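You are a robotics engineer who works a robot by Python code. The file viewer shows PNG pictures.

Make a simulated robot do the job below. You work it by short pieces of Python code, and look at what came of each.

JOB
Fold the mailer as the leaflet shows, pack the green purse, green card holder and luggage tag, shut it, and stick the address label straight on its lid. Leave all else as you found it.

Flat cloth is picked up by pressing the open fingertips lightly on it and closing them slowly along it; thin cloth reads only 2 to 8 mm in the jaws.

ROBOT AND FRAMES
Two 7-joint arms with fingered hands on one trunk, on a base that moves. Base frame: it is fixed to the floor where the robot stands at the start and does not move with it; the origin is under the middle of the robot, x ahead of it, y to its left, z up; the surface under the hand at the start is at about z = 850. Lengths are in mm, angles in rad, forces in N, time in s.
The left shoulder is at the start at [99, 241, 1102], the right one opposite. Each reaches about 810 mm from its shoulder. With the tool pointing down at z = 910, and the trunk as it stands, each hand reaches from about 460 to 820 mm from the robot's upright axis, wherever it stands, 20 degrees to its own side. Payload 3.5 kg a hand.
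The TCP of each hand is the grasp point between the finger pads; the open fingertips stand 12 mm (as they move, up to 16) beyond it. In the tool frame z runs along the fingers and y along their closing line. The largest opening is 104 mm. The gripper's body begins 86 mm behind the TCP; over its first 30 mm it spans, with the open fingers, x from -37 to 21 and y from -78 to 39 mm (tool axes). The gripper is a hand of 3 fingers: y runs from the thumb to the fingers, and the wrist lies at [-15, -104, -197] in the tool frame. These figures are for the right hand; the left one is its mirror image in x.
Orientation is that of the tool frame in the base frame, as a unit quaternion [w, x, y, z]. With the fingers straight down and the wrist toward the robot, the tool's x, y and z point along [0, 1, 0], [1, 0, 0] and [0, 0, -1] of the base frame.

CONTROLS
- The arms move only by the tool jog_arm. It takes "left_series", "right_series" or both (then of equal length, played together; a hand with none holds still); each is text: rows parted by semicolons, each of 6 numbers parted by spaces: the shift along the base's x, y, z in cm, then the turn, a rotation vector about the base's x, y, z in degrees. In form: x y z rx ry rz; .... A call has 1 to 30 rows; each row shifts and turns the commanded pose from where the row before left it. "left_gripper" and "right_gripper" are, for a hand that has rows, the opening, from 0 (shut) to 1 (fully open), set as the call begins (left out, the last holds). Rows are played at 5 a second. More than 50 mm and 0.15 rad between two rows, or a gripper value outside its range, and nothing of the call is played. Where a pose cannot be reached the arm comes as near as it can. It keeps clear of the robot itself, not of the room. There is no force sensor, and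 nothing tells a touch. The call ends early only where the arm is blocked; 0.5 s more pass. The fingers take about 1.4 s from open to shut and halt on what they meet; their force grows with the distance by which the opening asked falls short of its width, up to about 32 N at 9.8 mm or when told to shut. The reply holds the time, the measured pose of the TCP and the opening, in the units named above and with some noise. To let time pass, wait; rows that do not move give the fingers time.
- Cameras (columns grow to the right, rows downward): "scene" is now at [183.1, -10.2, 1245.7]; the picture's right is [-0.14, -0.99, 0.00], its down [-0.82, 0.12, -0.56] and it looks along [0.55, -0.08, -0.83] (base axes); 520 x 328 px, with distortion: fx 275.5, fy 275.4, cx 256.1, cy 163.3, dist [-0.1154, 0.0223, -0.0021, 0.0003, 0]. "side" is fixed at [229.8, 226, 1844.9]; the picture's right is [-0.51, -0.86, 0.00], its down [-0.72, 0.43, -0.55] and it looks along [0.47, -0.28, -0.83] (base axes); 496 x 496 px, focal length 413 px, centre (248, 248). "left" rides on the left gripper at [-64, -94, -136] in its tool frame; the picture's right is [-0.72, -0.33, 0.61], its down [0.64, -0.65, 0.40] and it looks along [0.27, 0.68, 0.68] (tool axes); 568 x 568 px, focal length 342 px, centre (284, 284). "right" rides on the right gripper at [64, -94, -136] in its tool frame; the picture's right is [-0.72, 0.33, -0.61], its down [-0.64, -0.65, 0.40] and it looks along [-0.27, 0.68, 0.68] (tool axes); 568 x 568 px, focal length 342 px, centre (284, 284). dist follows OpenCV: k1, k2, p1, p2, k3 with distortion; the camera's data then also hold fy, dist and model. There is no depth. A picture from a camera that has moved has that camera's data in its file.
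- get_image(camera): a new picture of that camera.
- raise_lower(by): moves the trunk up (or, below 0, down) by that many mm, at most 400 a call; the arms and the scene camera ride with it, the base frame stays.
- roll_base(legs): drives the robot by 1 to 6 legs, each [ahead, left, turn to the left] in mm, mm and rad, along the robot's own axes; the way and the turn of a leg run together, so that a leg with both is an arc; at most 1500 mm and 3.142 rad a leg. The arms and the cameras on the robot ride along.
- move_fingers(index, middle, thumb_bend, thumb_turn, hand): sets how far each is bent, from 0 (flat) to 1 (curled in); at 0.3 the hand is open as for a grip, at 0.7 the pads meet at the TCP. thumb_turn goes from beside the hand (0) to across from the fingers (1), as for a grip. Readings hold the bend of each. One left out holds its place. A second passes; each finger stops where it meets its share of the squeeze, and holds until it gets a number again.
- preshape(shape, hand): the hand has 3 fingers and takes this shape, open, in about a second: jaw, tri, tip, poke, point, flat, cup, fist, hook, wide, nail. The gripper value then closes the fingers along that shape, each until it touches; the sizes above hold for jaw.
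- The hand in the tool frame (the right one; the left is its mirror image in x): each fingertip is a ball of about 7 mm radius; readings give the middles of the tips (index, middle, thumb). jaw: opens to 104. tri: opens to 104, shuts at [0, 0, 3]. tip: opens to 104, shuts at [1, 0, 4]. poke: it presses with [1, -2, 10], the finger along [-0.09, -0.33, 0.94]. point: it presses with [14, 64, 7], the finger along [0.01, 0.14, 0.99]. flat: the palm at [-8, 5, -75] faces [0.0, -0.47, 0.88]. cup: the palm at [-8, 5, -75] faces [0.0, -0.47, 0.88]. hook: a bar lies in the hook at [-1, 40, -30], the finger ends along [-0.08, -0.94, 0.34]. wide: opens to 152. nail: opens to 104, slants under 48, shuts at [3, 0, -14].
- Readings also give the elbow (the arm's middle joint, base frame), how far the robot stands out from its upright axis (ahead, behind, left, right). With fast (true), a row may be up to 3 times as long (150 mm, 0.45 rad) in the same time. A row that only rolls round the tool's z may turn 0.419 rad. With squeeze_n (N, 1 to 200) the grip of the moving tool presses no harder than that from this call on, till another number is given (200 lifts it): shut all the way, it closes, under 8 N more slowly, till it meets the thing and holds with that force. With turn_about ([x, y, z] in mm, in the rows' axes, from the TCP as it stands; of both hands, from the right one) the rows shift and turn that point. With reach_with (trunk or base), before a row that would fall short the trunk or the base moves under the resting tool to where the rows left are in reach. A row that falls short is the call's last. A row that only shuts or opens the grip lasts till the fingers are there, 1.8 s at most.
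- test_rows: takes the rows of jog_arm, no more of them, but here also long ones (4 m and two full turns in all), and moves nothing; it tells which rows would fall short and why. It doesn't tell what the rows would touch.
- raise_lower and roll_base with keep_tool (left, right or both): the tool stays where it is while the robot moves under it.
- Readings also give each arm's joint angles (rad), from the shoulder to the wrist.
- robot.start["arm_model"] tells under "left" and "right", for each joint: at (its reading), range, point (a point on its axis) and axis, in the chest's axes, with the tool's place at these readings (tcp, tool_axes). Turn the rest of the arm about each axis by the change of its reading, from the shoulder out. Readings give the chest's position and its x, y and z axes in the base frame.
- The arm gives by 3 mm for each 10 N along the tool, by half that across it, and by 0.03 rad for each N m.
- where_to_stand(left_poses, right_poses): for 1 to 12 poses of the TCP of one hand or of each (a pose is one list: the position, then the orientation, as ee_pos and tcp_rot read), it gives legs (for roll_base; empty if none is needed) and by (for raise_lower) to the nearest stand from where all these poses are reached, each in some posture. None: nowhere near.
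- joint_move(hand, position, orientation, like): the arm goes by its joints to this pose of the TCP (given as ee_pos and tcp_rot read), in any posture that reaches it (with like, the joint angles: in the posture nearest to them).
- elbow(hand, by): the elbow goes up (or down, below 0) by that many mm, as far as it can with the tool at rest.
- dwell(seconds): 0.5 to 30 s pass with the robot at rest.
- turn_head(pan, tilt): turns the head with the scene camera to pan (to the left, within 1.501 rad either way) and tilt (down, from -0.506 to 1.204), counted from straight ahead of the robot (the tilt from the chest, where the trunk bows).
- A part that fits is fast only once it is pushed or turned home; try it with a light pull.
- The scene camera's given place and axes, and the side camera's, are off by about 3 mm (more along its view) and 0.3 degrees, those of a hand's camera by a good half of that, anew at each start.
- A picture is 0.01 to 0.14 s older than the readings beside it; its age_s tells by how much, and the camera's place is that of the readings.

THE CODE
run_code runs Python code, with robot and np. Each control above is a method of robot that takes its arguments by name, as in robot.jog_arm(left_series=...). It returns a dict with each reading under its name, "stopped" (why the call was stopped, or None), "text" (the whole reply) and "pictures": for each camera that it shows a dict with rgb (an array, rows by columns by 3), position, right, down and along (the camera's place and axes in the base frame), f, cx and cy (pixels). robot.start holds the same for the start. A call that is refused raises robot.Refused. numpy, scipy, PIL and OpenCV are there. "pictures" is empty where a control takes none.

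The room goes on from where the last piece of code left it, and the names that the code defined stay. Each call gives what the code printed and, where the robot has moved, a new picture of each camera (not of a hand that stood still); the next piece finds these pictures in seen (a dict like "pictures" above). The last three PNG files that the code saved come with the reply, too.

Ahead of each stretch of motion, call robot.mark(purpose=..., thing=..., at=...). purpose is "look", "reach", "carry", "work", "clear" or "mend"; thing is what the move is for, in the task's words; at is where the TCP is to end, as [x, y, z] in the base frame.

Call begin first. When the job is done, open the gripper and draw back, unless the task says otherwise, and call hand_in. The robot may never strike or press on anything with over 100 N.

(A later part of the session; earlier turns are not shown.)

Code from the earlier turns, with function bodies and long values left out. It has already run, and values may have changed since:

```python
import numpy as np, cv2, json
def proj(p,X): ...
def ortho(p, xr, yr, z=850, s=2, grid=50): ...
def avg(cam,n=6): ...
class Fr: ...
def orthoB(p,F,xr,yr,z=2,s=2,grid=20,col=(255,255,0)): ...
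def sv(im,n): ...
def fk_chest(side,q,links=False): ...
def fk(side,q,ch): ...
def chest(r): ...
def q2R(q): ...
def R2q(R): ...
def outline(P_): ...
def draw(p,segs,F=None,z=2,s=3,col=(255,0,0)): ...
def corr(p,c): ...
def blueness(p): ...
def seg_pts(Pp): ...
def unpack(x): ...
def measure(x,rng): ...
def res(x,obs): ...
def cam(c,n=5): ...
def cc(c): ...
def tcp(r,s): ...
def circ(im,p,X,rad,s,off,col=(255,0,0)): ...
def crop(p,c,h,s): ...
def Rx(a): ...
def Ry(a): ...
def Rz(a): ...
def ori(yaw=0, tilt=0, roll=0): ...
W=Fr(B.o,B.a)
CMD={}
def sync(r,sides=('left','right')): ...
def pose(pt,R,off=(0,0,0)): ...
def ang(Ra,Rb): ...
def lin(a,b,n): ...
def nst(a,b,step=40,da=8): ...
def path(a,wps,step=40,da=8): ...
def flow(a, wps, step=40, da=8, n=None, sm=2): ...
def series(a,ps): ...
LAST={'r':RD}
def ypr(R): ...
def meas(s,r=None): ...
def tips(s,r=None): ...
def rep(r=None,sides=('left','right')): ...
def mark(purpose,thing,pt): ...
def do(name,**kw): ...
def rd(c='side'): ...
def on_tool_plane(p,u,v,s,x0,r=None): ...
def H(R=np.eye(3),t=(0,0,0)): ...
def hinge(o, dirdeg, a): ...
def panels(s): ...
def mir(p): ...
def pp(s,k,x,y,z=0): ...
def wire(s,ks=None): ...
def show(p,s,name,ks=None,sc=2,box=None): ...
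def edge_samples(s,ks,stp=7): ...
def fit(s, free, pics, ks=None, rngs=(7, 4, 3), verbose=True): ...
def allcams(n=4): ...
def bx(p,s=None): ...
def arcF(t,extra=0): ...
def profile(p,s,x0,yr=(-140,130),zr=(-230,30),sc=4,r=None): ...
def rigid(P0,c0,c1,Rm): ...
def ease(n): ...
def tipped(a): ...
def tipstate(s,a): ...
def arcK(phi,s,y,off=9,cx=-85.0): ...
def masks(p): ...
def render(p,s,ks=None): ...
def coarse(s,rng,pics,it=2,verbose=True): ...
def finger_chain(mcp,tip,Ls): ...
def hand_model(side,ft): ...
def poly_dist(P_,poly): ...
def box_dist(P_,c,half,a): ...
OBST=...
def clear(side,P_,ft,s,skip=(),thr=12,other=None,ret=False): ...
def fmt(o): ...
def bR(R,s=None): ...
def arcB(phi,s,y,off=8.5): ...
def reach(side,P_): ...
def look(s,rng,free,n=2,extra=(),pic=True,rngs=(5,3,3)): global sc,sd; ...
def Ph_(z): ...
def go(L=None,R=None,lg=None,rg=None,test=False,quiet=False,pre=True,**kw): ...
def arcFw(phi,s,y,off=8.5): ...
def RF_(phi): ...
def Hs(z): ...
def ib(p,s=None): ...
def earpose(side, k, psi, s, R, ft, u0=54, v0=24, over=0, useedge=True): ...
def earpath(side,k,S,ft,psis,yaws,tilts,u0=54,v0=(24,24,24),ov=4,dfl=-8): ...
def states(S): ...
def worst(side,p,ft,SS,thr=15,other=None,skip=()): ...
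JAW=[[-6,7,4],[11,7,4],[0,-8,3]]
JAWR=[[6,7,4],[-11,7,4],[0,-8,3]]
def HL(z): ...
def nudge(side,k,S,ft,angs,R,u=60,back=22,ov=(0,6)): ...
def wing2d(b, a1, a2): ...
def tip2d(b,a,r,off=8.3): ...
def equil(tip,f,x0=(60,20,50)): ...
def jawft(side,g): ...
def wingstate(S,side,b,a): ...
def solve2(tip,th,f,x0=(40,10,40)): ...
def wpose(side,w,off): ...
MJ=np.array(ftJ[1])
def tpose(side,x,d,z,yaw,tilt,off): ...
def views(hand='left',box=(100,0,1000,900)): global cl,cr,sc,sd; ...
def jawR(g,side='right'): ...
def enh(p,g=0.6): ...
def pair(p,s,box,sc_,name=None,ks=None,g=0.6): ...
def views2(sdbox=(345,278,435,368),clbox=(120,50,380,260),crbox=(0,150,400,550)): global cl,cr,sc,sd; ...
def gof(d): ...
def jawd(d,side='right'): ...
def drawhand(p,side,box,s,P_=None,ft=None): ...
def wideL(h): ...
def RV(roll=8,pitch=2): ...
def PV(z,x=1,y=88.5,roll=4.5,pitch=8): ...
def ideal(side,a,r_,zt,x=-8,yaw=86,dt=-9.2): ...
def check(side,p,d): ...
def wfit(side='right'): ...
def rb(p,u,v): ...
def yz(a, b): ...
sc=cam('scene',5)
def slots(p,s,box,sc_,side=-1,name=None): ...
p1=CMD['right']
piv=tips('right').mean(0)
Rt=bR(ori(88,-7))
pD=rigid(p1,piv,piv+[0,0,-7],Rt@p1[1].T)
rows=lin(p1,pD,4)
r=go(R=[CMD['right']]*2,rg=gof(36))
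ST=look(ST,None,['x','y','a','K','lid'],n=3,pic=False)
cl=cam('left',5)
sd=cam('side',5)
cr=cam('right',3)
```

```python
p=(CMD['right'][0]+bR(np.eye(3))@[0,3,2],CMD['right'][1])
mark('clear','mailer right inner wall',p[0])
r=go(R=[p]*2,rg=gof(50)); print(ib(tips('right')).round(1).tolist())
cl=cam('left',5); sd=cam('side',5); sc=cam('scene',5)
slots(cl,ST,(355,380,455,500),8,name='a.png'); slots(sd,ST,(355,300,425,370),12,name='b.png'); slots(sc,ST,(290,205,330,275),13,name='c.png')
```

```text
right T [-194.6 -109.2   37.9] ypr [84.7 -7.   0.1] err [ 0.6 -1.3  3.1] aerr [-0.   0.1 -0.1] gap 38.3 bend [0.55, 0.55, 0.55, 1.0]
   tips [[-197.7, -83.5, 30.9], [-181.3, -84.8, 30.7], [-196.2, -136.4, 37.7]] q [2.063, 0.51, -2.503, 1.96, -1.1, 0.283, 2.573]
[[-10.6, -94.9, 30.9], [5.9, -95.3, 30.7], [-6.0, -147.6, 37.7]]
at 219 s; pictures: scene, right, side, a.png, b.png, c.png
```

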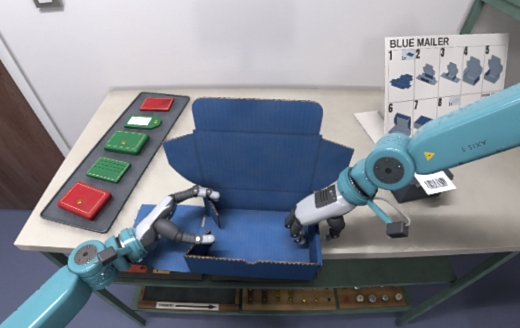

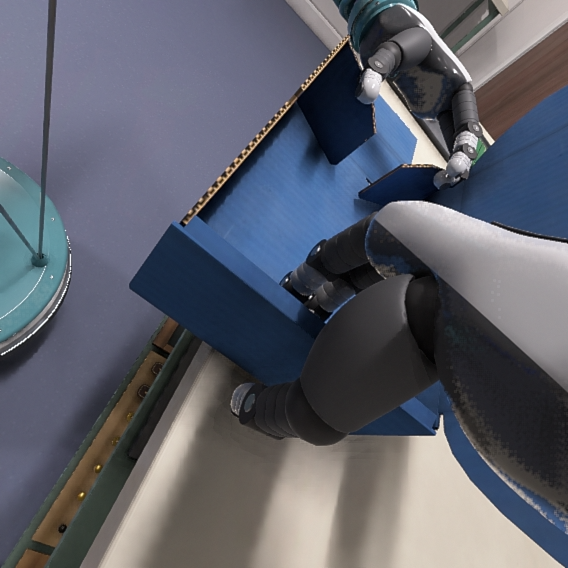

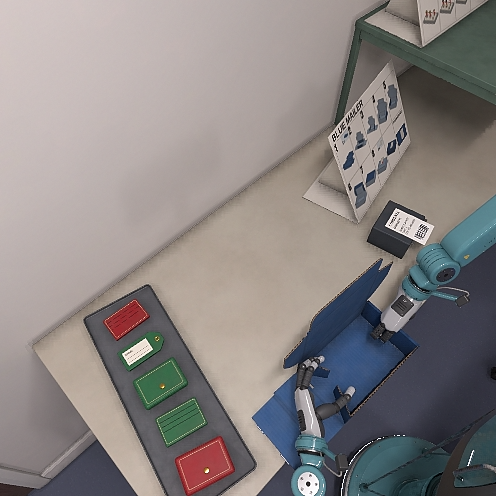

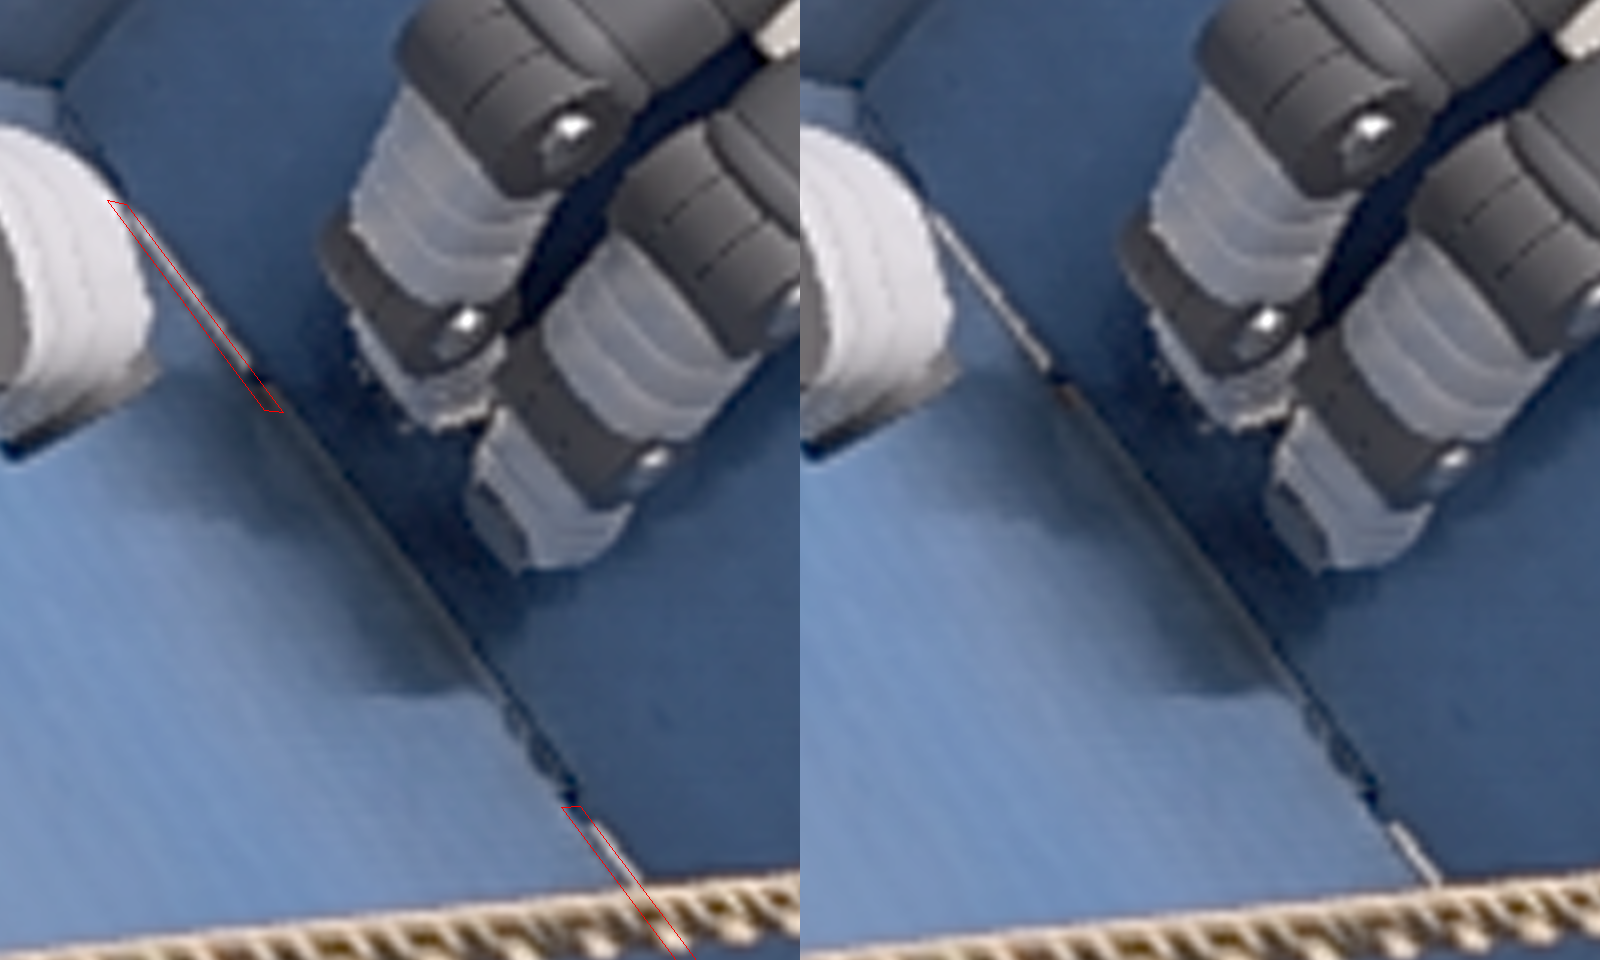

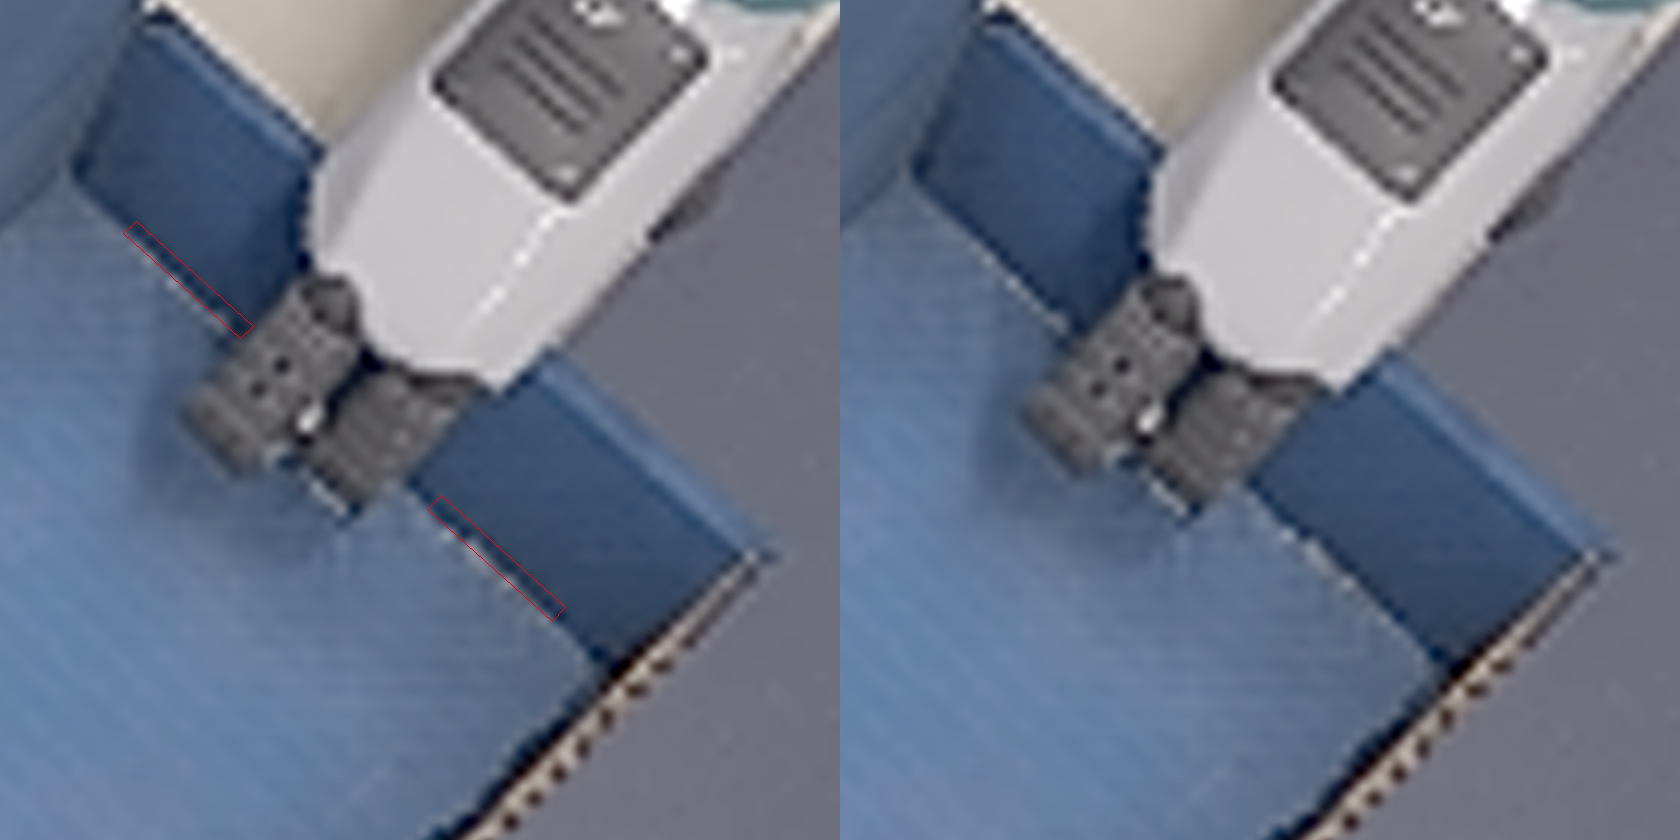

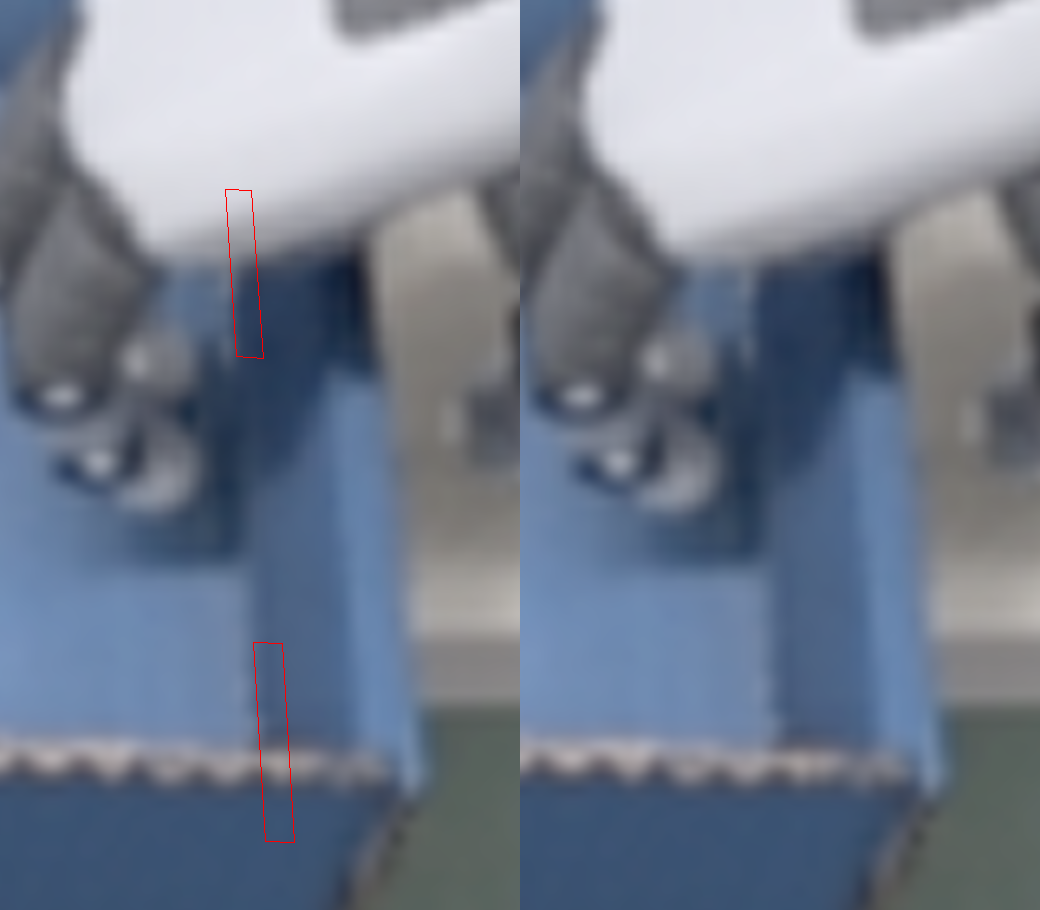

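```python
import inspect
sc=cam('scene',2); sd=cam('side',2); cl=cam('left',1); cr=cam('right',1)
sv(cv2.resize(sc['rgb'],None,fx=3,fy=3,interpolation=cv2.INTER_CUBIC),'a.png')
sv(cv2.resize(sd['rgb'],None,fx=3,fy=3,interpolation=cv2.INTER_CUBIC)[500:,500:],'b.png')
sv(np.hstack([cv2.resize(cl['rgb'],None,fx=1.6,fy=1.6,interpolation=cv2.INTER_CUBIC),cv2.resize(cr['rgb'],None,fx=1.6,fy=1.6,interpolation=cv2.INTER_CUBIC)]),'c.png')
for s in('left','right'):
    T,R=meas(s); print(s,T.round(1),ib(T).round(1),CMD[s][0].round(1)); print(R.round(2)); print(ib(tips(s)).round(1))
print(LAST['r']['text'])
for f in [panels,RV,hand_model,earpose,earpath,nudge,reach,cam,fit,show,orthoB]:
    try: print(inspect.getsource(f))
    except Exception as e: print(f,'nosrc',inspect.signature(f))
```

```text
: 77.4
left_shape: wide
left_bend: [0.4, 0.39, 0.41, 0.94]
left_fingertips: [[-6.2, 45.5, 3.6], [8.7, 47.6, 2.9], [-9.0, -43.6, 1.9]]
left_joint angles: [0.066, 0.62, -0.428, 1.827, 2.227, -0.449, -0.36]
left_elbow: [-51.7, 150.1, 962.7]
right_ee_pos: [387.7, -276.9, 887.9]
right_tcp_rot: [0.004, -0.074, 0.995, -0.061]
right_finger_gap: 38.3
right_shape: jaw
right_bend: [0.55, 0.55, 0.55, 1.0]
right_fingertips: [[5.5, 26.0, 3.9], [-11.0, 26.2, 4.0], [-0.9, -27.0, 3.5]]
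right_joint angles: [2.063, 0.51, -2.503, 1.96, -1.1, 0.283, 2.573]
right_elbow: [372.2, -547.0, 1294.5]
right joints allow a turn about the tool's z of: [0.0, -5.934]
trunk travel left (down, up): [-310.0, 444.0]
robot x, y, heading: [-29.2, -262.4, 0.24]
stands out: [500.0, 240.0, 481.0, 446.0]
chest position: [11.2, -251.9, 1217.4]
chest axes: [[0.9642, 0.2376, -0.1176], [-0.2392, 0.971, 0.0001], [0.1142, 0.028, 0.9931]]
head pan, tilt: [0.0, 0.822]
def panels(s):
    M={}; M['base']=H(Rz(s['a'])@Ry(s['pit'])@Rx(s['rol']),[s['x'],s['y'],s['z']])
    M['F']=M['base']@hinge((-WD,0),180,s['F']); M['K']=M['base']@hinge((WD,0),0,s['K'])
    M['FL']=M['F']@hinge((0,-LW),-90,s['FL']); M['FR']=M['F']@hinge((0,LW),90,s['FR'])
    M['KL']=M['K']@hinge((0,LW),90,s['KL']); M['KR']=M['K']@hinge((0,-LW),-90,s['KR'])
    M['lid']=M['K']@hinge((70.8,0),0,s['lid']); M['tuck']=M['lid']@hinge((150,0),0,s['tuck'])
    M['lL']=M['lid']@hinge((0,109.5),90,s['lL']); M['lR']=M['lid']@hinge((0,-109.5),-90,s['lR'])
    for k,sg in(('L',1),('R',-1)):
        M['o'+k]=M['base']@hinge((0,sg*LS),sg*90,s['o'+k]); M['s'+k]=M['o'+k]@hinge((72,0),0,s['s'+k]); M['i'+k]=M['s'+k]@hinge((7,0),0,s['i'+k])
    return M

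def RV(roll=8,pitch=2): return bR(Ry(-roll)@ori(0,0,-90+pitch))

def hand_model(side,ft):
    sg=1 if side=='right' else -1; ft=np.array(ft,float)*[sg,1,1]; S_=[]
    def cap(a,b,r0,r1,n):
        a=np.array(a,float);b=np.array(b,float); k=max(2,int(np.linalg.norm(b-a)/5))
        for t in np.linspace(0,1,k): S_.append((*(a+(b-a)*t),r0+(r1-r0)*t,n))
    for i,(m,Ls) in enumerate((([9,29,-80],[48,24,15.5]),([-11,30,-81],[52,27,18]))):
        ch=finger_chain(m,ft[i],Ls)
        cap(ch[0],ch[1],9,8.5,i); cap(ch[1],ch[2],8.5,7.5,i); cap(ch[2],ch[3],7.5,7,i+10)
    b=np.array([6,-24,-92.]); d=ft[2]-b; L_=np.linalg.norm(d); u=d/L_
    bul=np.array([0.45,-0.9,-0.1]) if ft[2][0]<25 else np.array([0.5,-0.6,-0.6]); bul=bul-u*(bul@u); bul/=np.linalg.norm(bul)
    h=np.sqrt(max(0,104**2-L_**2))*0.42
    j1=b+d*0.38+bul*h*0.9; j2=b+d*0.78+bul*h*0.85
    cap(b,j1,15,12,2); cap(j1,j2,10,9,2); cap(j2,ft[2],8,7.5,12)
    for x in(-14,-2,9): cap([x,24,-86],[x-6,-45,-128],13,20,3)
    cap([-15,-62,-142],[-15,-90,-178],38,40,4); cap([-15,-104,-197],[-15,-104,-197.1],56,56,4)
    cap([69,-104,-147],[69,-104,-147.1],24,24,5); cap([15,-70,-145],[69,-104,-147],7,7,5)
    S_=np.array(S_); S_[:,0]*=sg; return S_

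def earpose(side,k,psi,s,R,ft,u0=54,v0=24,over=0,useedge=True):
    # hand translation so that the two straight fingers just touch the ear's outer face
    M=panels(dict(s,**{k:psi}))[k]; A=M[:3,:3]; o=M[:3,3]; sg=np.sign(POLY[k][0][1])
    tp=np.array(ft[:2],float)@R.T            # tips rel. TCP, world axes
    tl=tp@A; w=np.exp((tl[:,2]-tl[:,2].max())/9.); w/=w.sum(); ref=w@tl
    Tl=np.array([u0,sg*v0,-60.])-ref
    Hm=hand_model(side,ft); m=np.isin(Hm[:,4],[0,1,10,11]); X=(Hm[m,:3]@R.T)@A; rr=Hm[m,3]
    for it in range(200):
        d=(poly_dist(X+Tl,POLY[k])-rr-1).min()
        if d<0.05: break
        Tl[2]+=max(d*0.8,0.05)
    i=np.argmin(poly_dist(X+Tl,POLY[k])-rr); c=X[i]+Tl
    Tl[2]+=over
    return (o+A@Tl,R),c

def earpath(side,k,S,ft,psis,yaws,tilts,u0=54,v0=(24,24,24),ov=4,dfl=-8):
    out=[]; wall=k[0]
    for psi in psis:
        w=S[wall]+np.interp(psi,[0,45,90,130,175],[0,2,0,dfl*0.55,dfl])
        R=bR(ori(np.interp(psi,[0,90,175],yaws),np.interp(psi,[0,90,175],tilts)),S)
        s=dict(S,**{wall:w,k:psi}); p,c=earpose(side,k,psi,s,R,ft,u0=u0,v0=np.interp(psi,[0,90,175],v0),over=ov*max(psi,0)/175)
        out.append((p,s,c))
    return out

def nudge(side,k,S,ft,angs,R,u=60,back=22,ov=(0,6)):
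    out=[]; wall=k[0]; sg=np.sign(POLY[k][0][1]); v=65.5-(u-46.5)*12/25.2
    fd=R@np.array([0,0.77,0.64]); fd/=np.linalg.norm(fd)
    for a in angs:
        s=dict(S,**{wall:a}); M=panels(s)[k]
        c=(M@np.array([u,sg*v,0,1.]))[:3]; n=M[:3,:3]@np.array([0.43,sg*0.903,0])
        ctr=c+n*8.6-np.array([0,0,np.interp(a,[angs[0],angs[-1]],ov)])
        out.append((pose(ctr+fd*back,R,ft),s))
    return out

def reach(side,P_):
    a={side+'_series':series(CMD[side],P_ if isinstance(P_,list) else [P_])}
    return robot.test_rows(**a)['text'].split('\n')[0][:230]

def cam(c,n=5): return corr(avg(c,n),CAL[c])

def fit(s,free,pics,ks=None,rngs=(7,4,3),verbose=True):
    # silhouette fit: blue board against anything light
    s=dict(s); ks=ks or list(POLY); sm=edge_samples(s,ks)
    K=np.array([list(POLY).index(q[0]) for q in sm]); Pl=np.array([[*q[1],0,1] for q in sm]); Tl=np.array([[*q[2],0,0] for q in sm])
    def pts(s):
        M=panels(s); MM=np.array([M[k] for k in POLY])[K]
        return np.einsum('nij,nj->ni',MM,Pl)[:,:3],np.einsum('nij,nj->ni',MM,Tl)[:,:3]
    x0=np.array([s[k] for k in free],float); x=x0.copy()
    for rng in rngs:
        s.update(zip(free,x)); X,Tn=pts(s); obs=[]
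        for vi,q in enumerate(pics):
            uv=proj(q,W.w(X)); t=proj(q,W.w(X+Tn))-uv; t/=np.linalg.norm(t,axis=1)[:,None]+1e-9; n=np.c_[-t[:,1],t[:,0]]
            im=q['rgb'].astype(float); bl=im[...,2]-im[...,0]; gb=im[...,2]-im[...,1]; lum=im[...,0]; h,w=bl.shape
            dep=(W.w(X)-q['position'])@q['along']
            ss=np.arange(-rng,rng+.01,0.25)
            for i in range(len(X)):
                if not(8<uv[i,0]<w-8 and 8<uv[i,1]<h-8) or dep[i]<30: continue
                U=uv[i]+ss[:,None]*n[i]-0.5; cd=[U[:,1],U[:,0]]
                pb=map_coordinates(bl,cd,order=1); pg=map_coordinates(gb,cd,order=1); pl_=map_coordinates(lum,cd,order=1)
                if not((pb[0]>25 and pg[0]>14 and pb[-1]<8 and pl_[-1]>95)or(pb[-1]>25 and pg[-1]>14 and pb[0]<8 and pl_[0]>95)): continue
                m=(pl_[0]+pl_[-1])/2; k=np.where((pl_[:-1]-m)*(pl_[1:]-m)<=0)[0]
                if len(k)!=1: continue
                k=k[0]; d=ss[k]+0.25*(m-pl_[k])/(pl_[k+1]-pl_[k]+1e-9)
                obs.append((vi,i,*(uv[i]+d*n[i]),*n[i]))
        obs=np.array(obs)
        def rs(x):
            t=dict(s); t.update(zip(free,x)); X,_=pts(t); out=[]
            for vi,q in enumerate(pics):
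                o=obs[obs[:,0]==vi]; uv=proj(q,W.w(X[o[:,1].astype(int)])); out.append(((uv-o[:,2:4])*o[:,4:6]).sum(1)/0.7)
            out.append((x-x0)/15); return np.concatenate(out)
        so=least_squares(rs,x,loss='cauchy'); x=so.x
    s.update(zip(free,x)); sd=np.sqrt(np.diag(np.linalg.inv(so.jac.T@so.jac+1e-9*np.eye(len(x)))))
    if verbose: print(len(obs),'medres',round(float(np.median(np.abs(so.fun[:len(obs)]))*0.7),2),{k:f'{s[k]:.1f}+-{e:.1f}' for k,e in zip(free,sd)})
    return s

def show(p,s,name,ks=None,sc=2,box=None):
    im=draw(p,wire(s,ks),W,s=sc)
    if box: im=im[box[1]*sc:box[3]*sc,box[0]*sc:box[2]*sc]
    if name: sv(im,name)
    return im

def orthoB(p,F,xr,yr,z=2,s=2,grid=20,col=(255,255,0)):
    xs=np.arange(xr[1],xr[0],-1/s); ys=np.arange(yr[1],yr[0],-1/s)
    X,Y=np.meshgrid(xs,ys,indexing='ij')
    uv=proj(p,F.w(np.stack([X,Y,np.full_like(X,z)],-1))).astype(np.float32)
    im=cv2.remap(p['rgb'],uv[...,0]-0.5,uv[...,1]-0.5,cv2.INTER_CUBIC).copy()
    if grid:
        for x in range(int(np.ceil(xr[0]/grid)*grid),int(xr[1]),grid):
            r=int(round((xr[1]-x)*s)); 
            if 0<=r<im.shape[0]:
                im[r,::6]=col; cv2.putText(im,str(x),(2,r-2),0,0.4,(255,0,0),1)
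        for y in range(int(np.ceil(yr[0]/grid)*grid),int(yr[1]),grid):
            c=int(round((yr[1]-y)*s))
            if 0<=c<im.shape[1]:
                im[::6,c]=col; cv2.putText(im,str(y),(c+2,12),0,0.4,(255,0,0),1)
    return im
at 219 s; pictures: a.png, b.png, c.png
```

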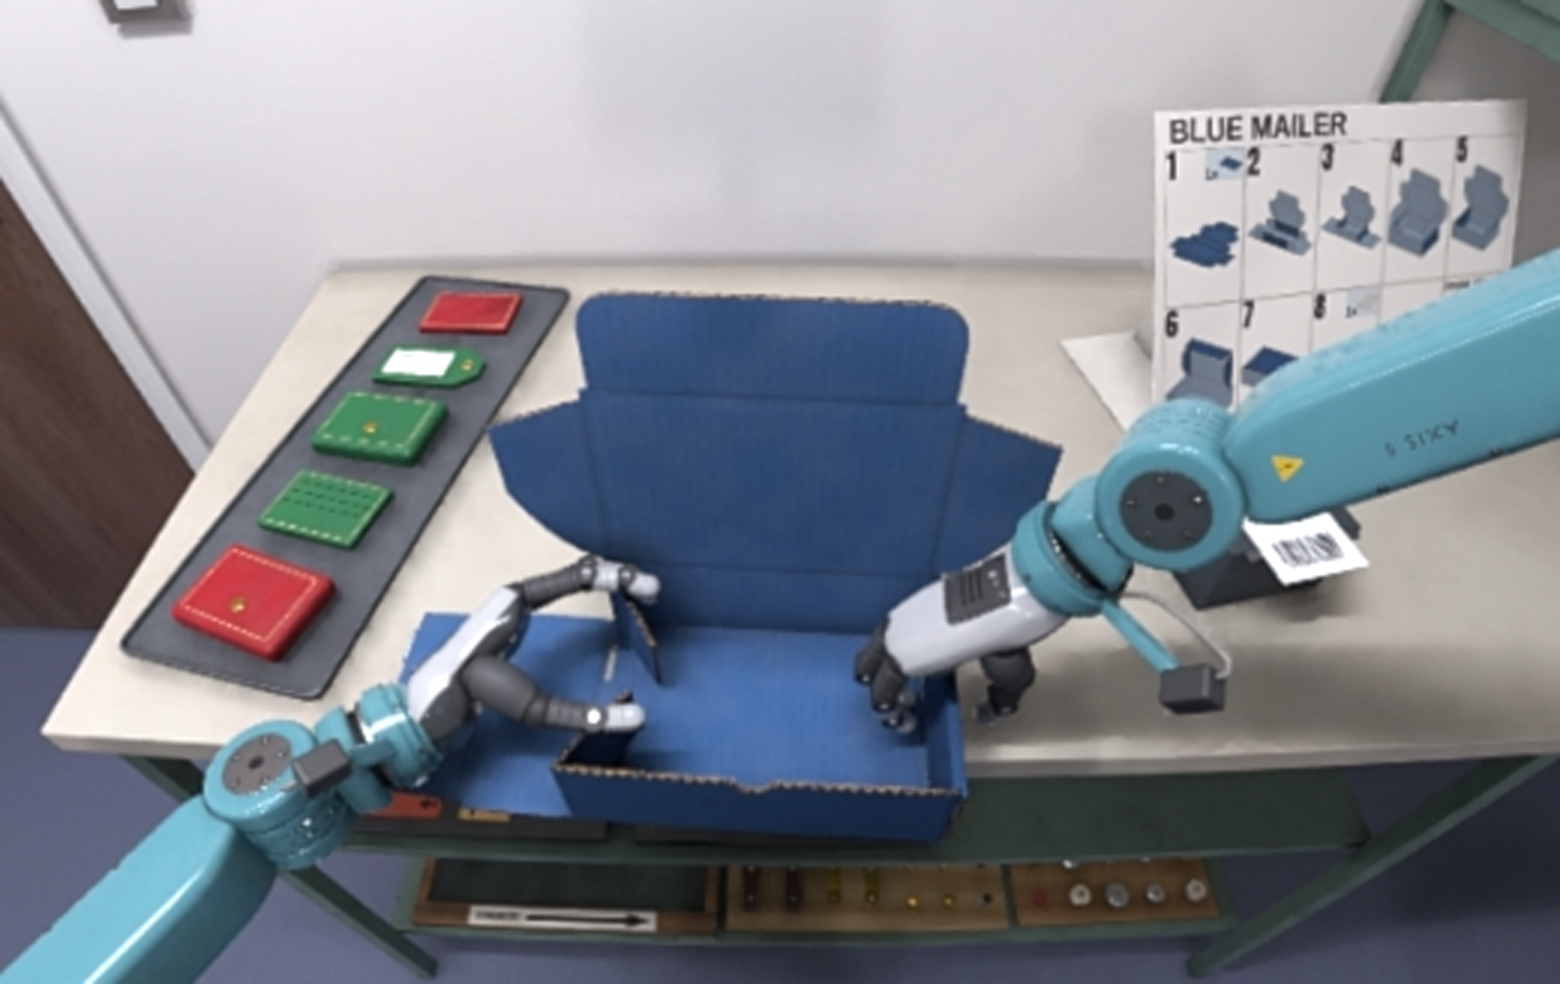

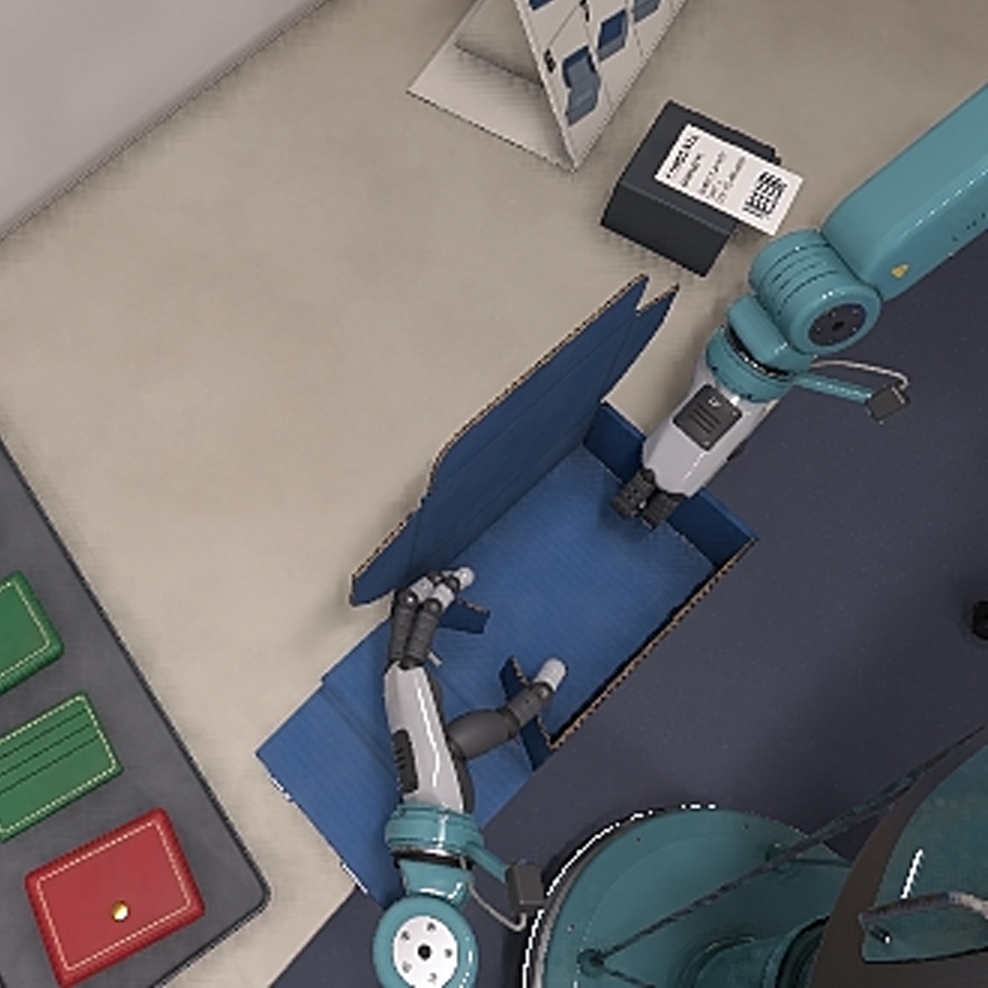

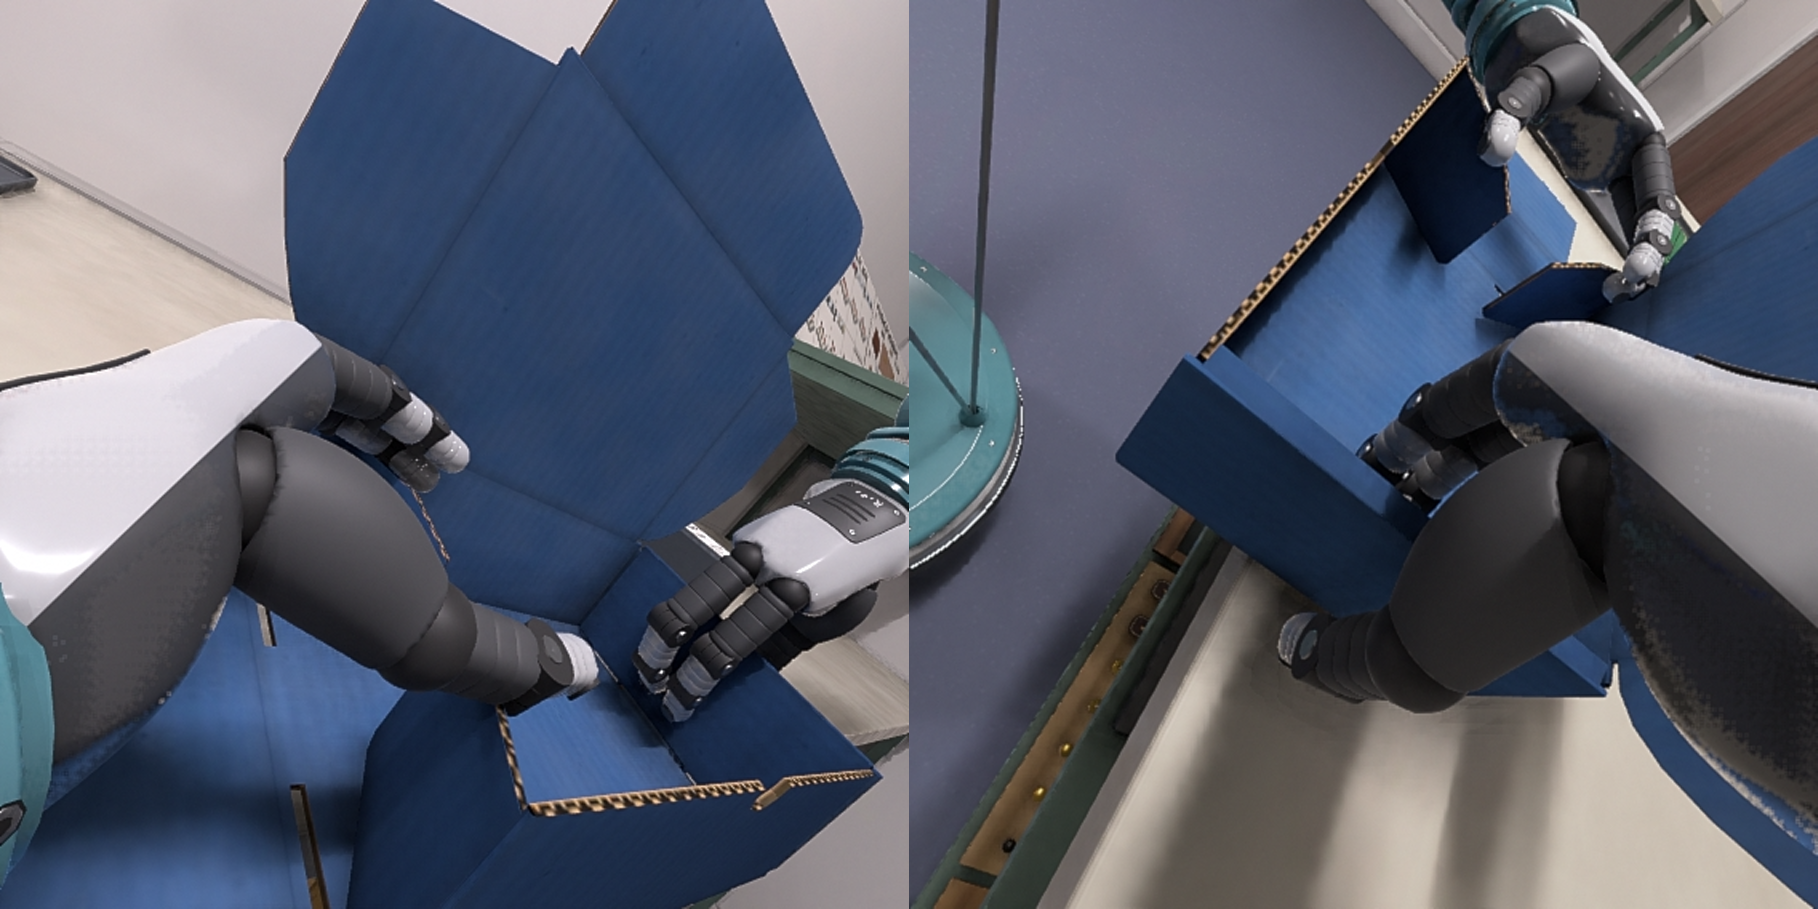

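```python
for s in('left','right'):
    T,R=meas(s); print(s,T.round(1),ib(T).round(1),CMD[s][0].round(1),round(ang(R,CMD[s][1]),1)); print(ib(tips(s)).round(1))
print(OBST, MJ, JAW, JAWR)
fR=np.array(LAST['r']['right_fingertips']); mid=fR[:2].mean(0)
fL=np.array(LAST['r']['left_fingertips'])
Rp=bR(ori(84,0))
wp=[pose(bx([-2,-96,88]),bR(ori(86,-3)),mid),pose(bx([4,-113,95]),Rp,mid),pose(bx([6,-117.5,87]),Rp,mid),pose(bx([6,-117.5,76]),Rp,mid)]
for p in wp: print(ib(p[0]).round(),fmt(clear('right',p,fR,ST,thr=15,other=(meas('left'),fL))))
print(reach('right',wp))
for yaw in (50,60,70):
  for tilt in (-10,0,10):
    p=pose(bx([22,-15,3]),bR(ori(yaw,tilt)))
    print(yaw,tilt,fmt(clear('right',p,JAWR,ST,thr=25,other=(meas('left'),fL))),reach('right',[wp[1],pose(bx([15,-60,100]),p[1]),p]))
```

```text
left [-171.8   91.8   72.2] [ 5.1 81.6 72.2] [-171.8   91.2   67.1] 0.6
[[ 49.1  78.7  85.3]
 [ 53.5  81.6  71.2]
 [-39.2  77.   73.5]]
right [-194.6 -109.2   37.9] [  -6.  -120.4   37.9] [-195.2 -107.9   34.8] 0.1
[[ -10.6  -94.9   30.9]
 [   5.9  -95.3   30.7]
 [  -6.  -147.6   37.7]]
{'table': ([100, -400, -11], [311.3, 945, 11], 0), 'disp': ([-38, -372, 42], [62, 56, 42], 12), 'label': ([-110, -395, 68], [30, 40, 10], 12), 'tray': ([105, 372, 4], [268, 95, 4], -11), 'goods': ([90, 385, 15], [245, 60, 15], -11), 'leaflet': ([200, -530, 130], [95, 215, 130], 12)} [-11.2  30.8   4. ] [[-6, 7, 4], [11, 7, 4], [0, -8, 3]] [[6, 7, 4], [-11, 7, 4], [0, -8, 3]]
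[  -7. -122.   93.] sR/midtip:14.7 iR/midtip:14.7
[  -1. -139.   99.] sR/midtip:13.5 iR/midtip:13.5 sR/idxtip:13.7 iR/idxtip:13.7 oR/midtip:14.9
[   1. -143.   91.] sR/midtip:5.6 sR/idxtip:5.7 iR/idxtip:5.9 oR/midtip:6.0 iR/midtip:6.2 oR/idxtip:6.5
[   1. -143.   80.] sR/idxtip:-5.3 sR/midtip:-5.3 iR/idxtip:-4.2 oR/midtip:-4.1 iR/midtip:-3.1 oR/idxtip:-2.9 KR/midtip:6.8 sR/index:8.3 iR/index:8.3 sR/middle:8.4 iR/middle:8.4 oR/index:11.7 FR/idxtip:12.5 oR/middle:13.4 KR/idxtip:13.7
every row is in reach
50 -10 table/idxtip:-9.2 table/midtip:-9.2 base/thtip:-8.3 base/midtip:-8.0 table/thtip:-6.1 base/idxtip:-5.3 base/middle:-4.7 table/middle:-2.5 base/index:0.7 table/index:2.9 lid/palm:6.9 K/palm:9.5 lid/middle:9.7 K/middle:9.8 base/thumb:11.1 table/thumb:13.3 K/midtip:23.2 every row is in reach
50 0 table/idxtip:-8.0 table/midtip:-8.0 table/thtip:-7.5 base/thtip:-7.3 base/idxtip:-5.8 base/midtip:-5.8 base/middle:-0.7 table/middle:1.5 base/index:3.2 table/index:5.4 base/thumb:7.3 table/thumb:9.5 K/middle:14.3 lid/palm:16.5 lid/middle:17.6 K/palm:20.4 K/midtip:23.7 every row is in reach
50 10 table/thtip:-8.8 base/thtip:-7.3 base/idxtip:-7.1 base/midtip:-7.1 table/idxtip:-6.7 table/midtip:-6.7 base/thumb:2.9 base/middle:3.0 table/thumb:5.1 table/middle:5.2 base/index:5.5 table/index:7.7 K/middle:18.0 lid/middle:24.2 sR/wrist:24.2 iR/wrist:24.2 K/midtip:24.7 every row is in reach
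60 -10 table/idxtip:-9.2 table/midtip:-9.2 base/thtip:-8.3 base/midtip:-8.0 table/thtip:-6.1 base/idxtip:-5.3 base/middle:-4.7 table/middle:-2.5 base/index:0.7 table/index:2.9 lid/palm:11.0 base/thumb:11.1 K/palm:13.2 table/thumb:13.3 K/middle:14.9 lid/middle:14.9 every row is in reach
60 0 table/idxtip:-8.0 table/midtip:-8.0 table/thtip:-7.5 base/thtip:-7.3 base/idxtip:-5.8 base/midtip:-5.8 base/middle:-0.7 table/middle:1.5 base/index:3.2 table/index:5.4 base/thumb:7.3 table/thumb:9.5 K/middle:18.3 lid/palm:18.5 lid/middle:20.9 K/palm:22.1 every row is in reach
60 10 table/thtip:-8.8 base/thtip:-7.3 base/idxtip:-7.1 base/midtip:-7.1 table/idxtip:-6.7 table/midtip:-6.7 base/thumb:2.9 base/middle:3.0 table/thumb:5.1 table/middle:5.2 base/index:5.5 table/index:7.7 K/middle:21.2 sR/wrist:22.1 iR/wrist:22.1 oR/wrist:24.7 every row is in reach
70 -10 table/idxtip:-9.2 table/midtip:-9.2 base/thtip:-8.3 base/midtip:-8.0 table/thtip:-6.1 base/idxtip:-5.3 base/middle:-4.7 table/middle:-2.5 base/index:0.7 table/index:2.9 base/thumb:11.1 table/thumb:13.3 lid/wrist:13.7 tuck/wrist:14.3 lid/palm:16.1 K/palm:17.8 lR/wrist:18.0 K/middle:20.9 lid/middle:20.9 every row is in reach
70 0 table/idxtip:-8.0 table/midtip:-8.0 table/thtip:-7.5 base/thtip:-7.3 base/idxtip:-5.8 base/midtip:-5.8 base/middle:-0.7 table/middle:1.5 base/index:3.2 table/index:5.4 base/thumb:7.3 table/thumb:9.5 lid/palm:21.3 K/middle:23.2 K/palm:24.6 every row is in reach
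70 10 table/thtip:-8.8 base/thtip:-7.3 base/idxtip:-7.1 base/midtip:-7.1 table/idxtip:-6.7 table/midtip:-6.7 base/thumb:2.9 base/middle:3.0 table/thumb:5.1 table/middle:5.2 base/index:5.5 table/index:7.7 sR/wrist:21.1 iR/wrist:21.1 oR/wrist:23.3 every row is in reach
at 219 s; pictures: scene, side
```

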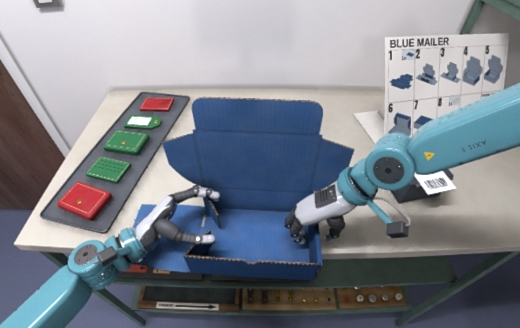

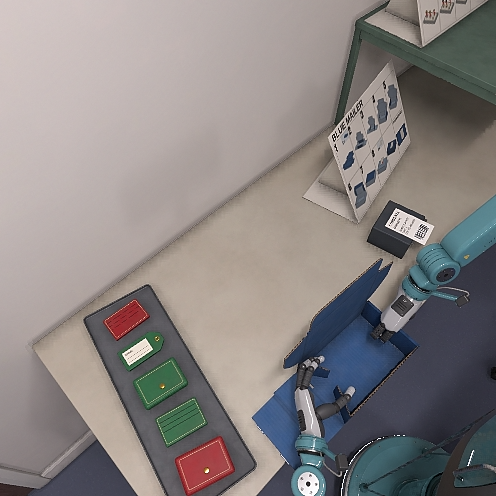

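```python
CMD['right']=meas('right')
mark('work','right side wall of the mailer: press its top down',wp[-1][0])
rows=lin(CMD['right'],wp[0],2)+[wp[1],wp[2],pose(bx([6,-117.5,81]),Rp,mid),pose(bx([6,-117.5,75]),Rp,mid)]
r=go(R=rows)
print(ib(tips('right')).round(1), np.array(r['right_fingertips']))
views2(crbox=(0,150,560,560))
```

```text
right T [-188. -129.   84.] ypr [80.8  1.  -0.3] err [1.4 3.4 5. ] aerr [ 1.  -0.4  0.2] gap 38.5 bend [0.57, 0.57, 0.54, 1.0]
   tips [[-190.1, -104.1, 81.6], [-173.4, -106.9, 82.2], [-191.4, -155.7, 80.0]] q [2.11, 0.768, -2.419, 2.039, -1.018, 0.353, 2.433]
[[  -1.8 -115.    81.6]
 [  15.1 -116.8   82.2]
 [  -0.1 -166.6   80. ]] [[  6.1  24.2   2.8]
 [-10.9  24.1   2.3]
 [ -0.9 -27.    3.5]]
at 221 s; pictures: scene, right, side, a.png, b.png
```

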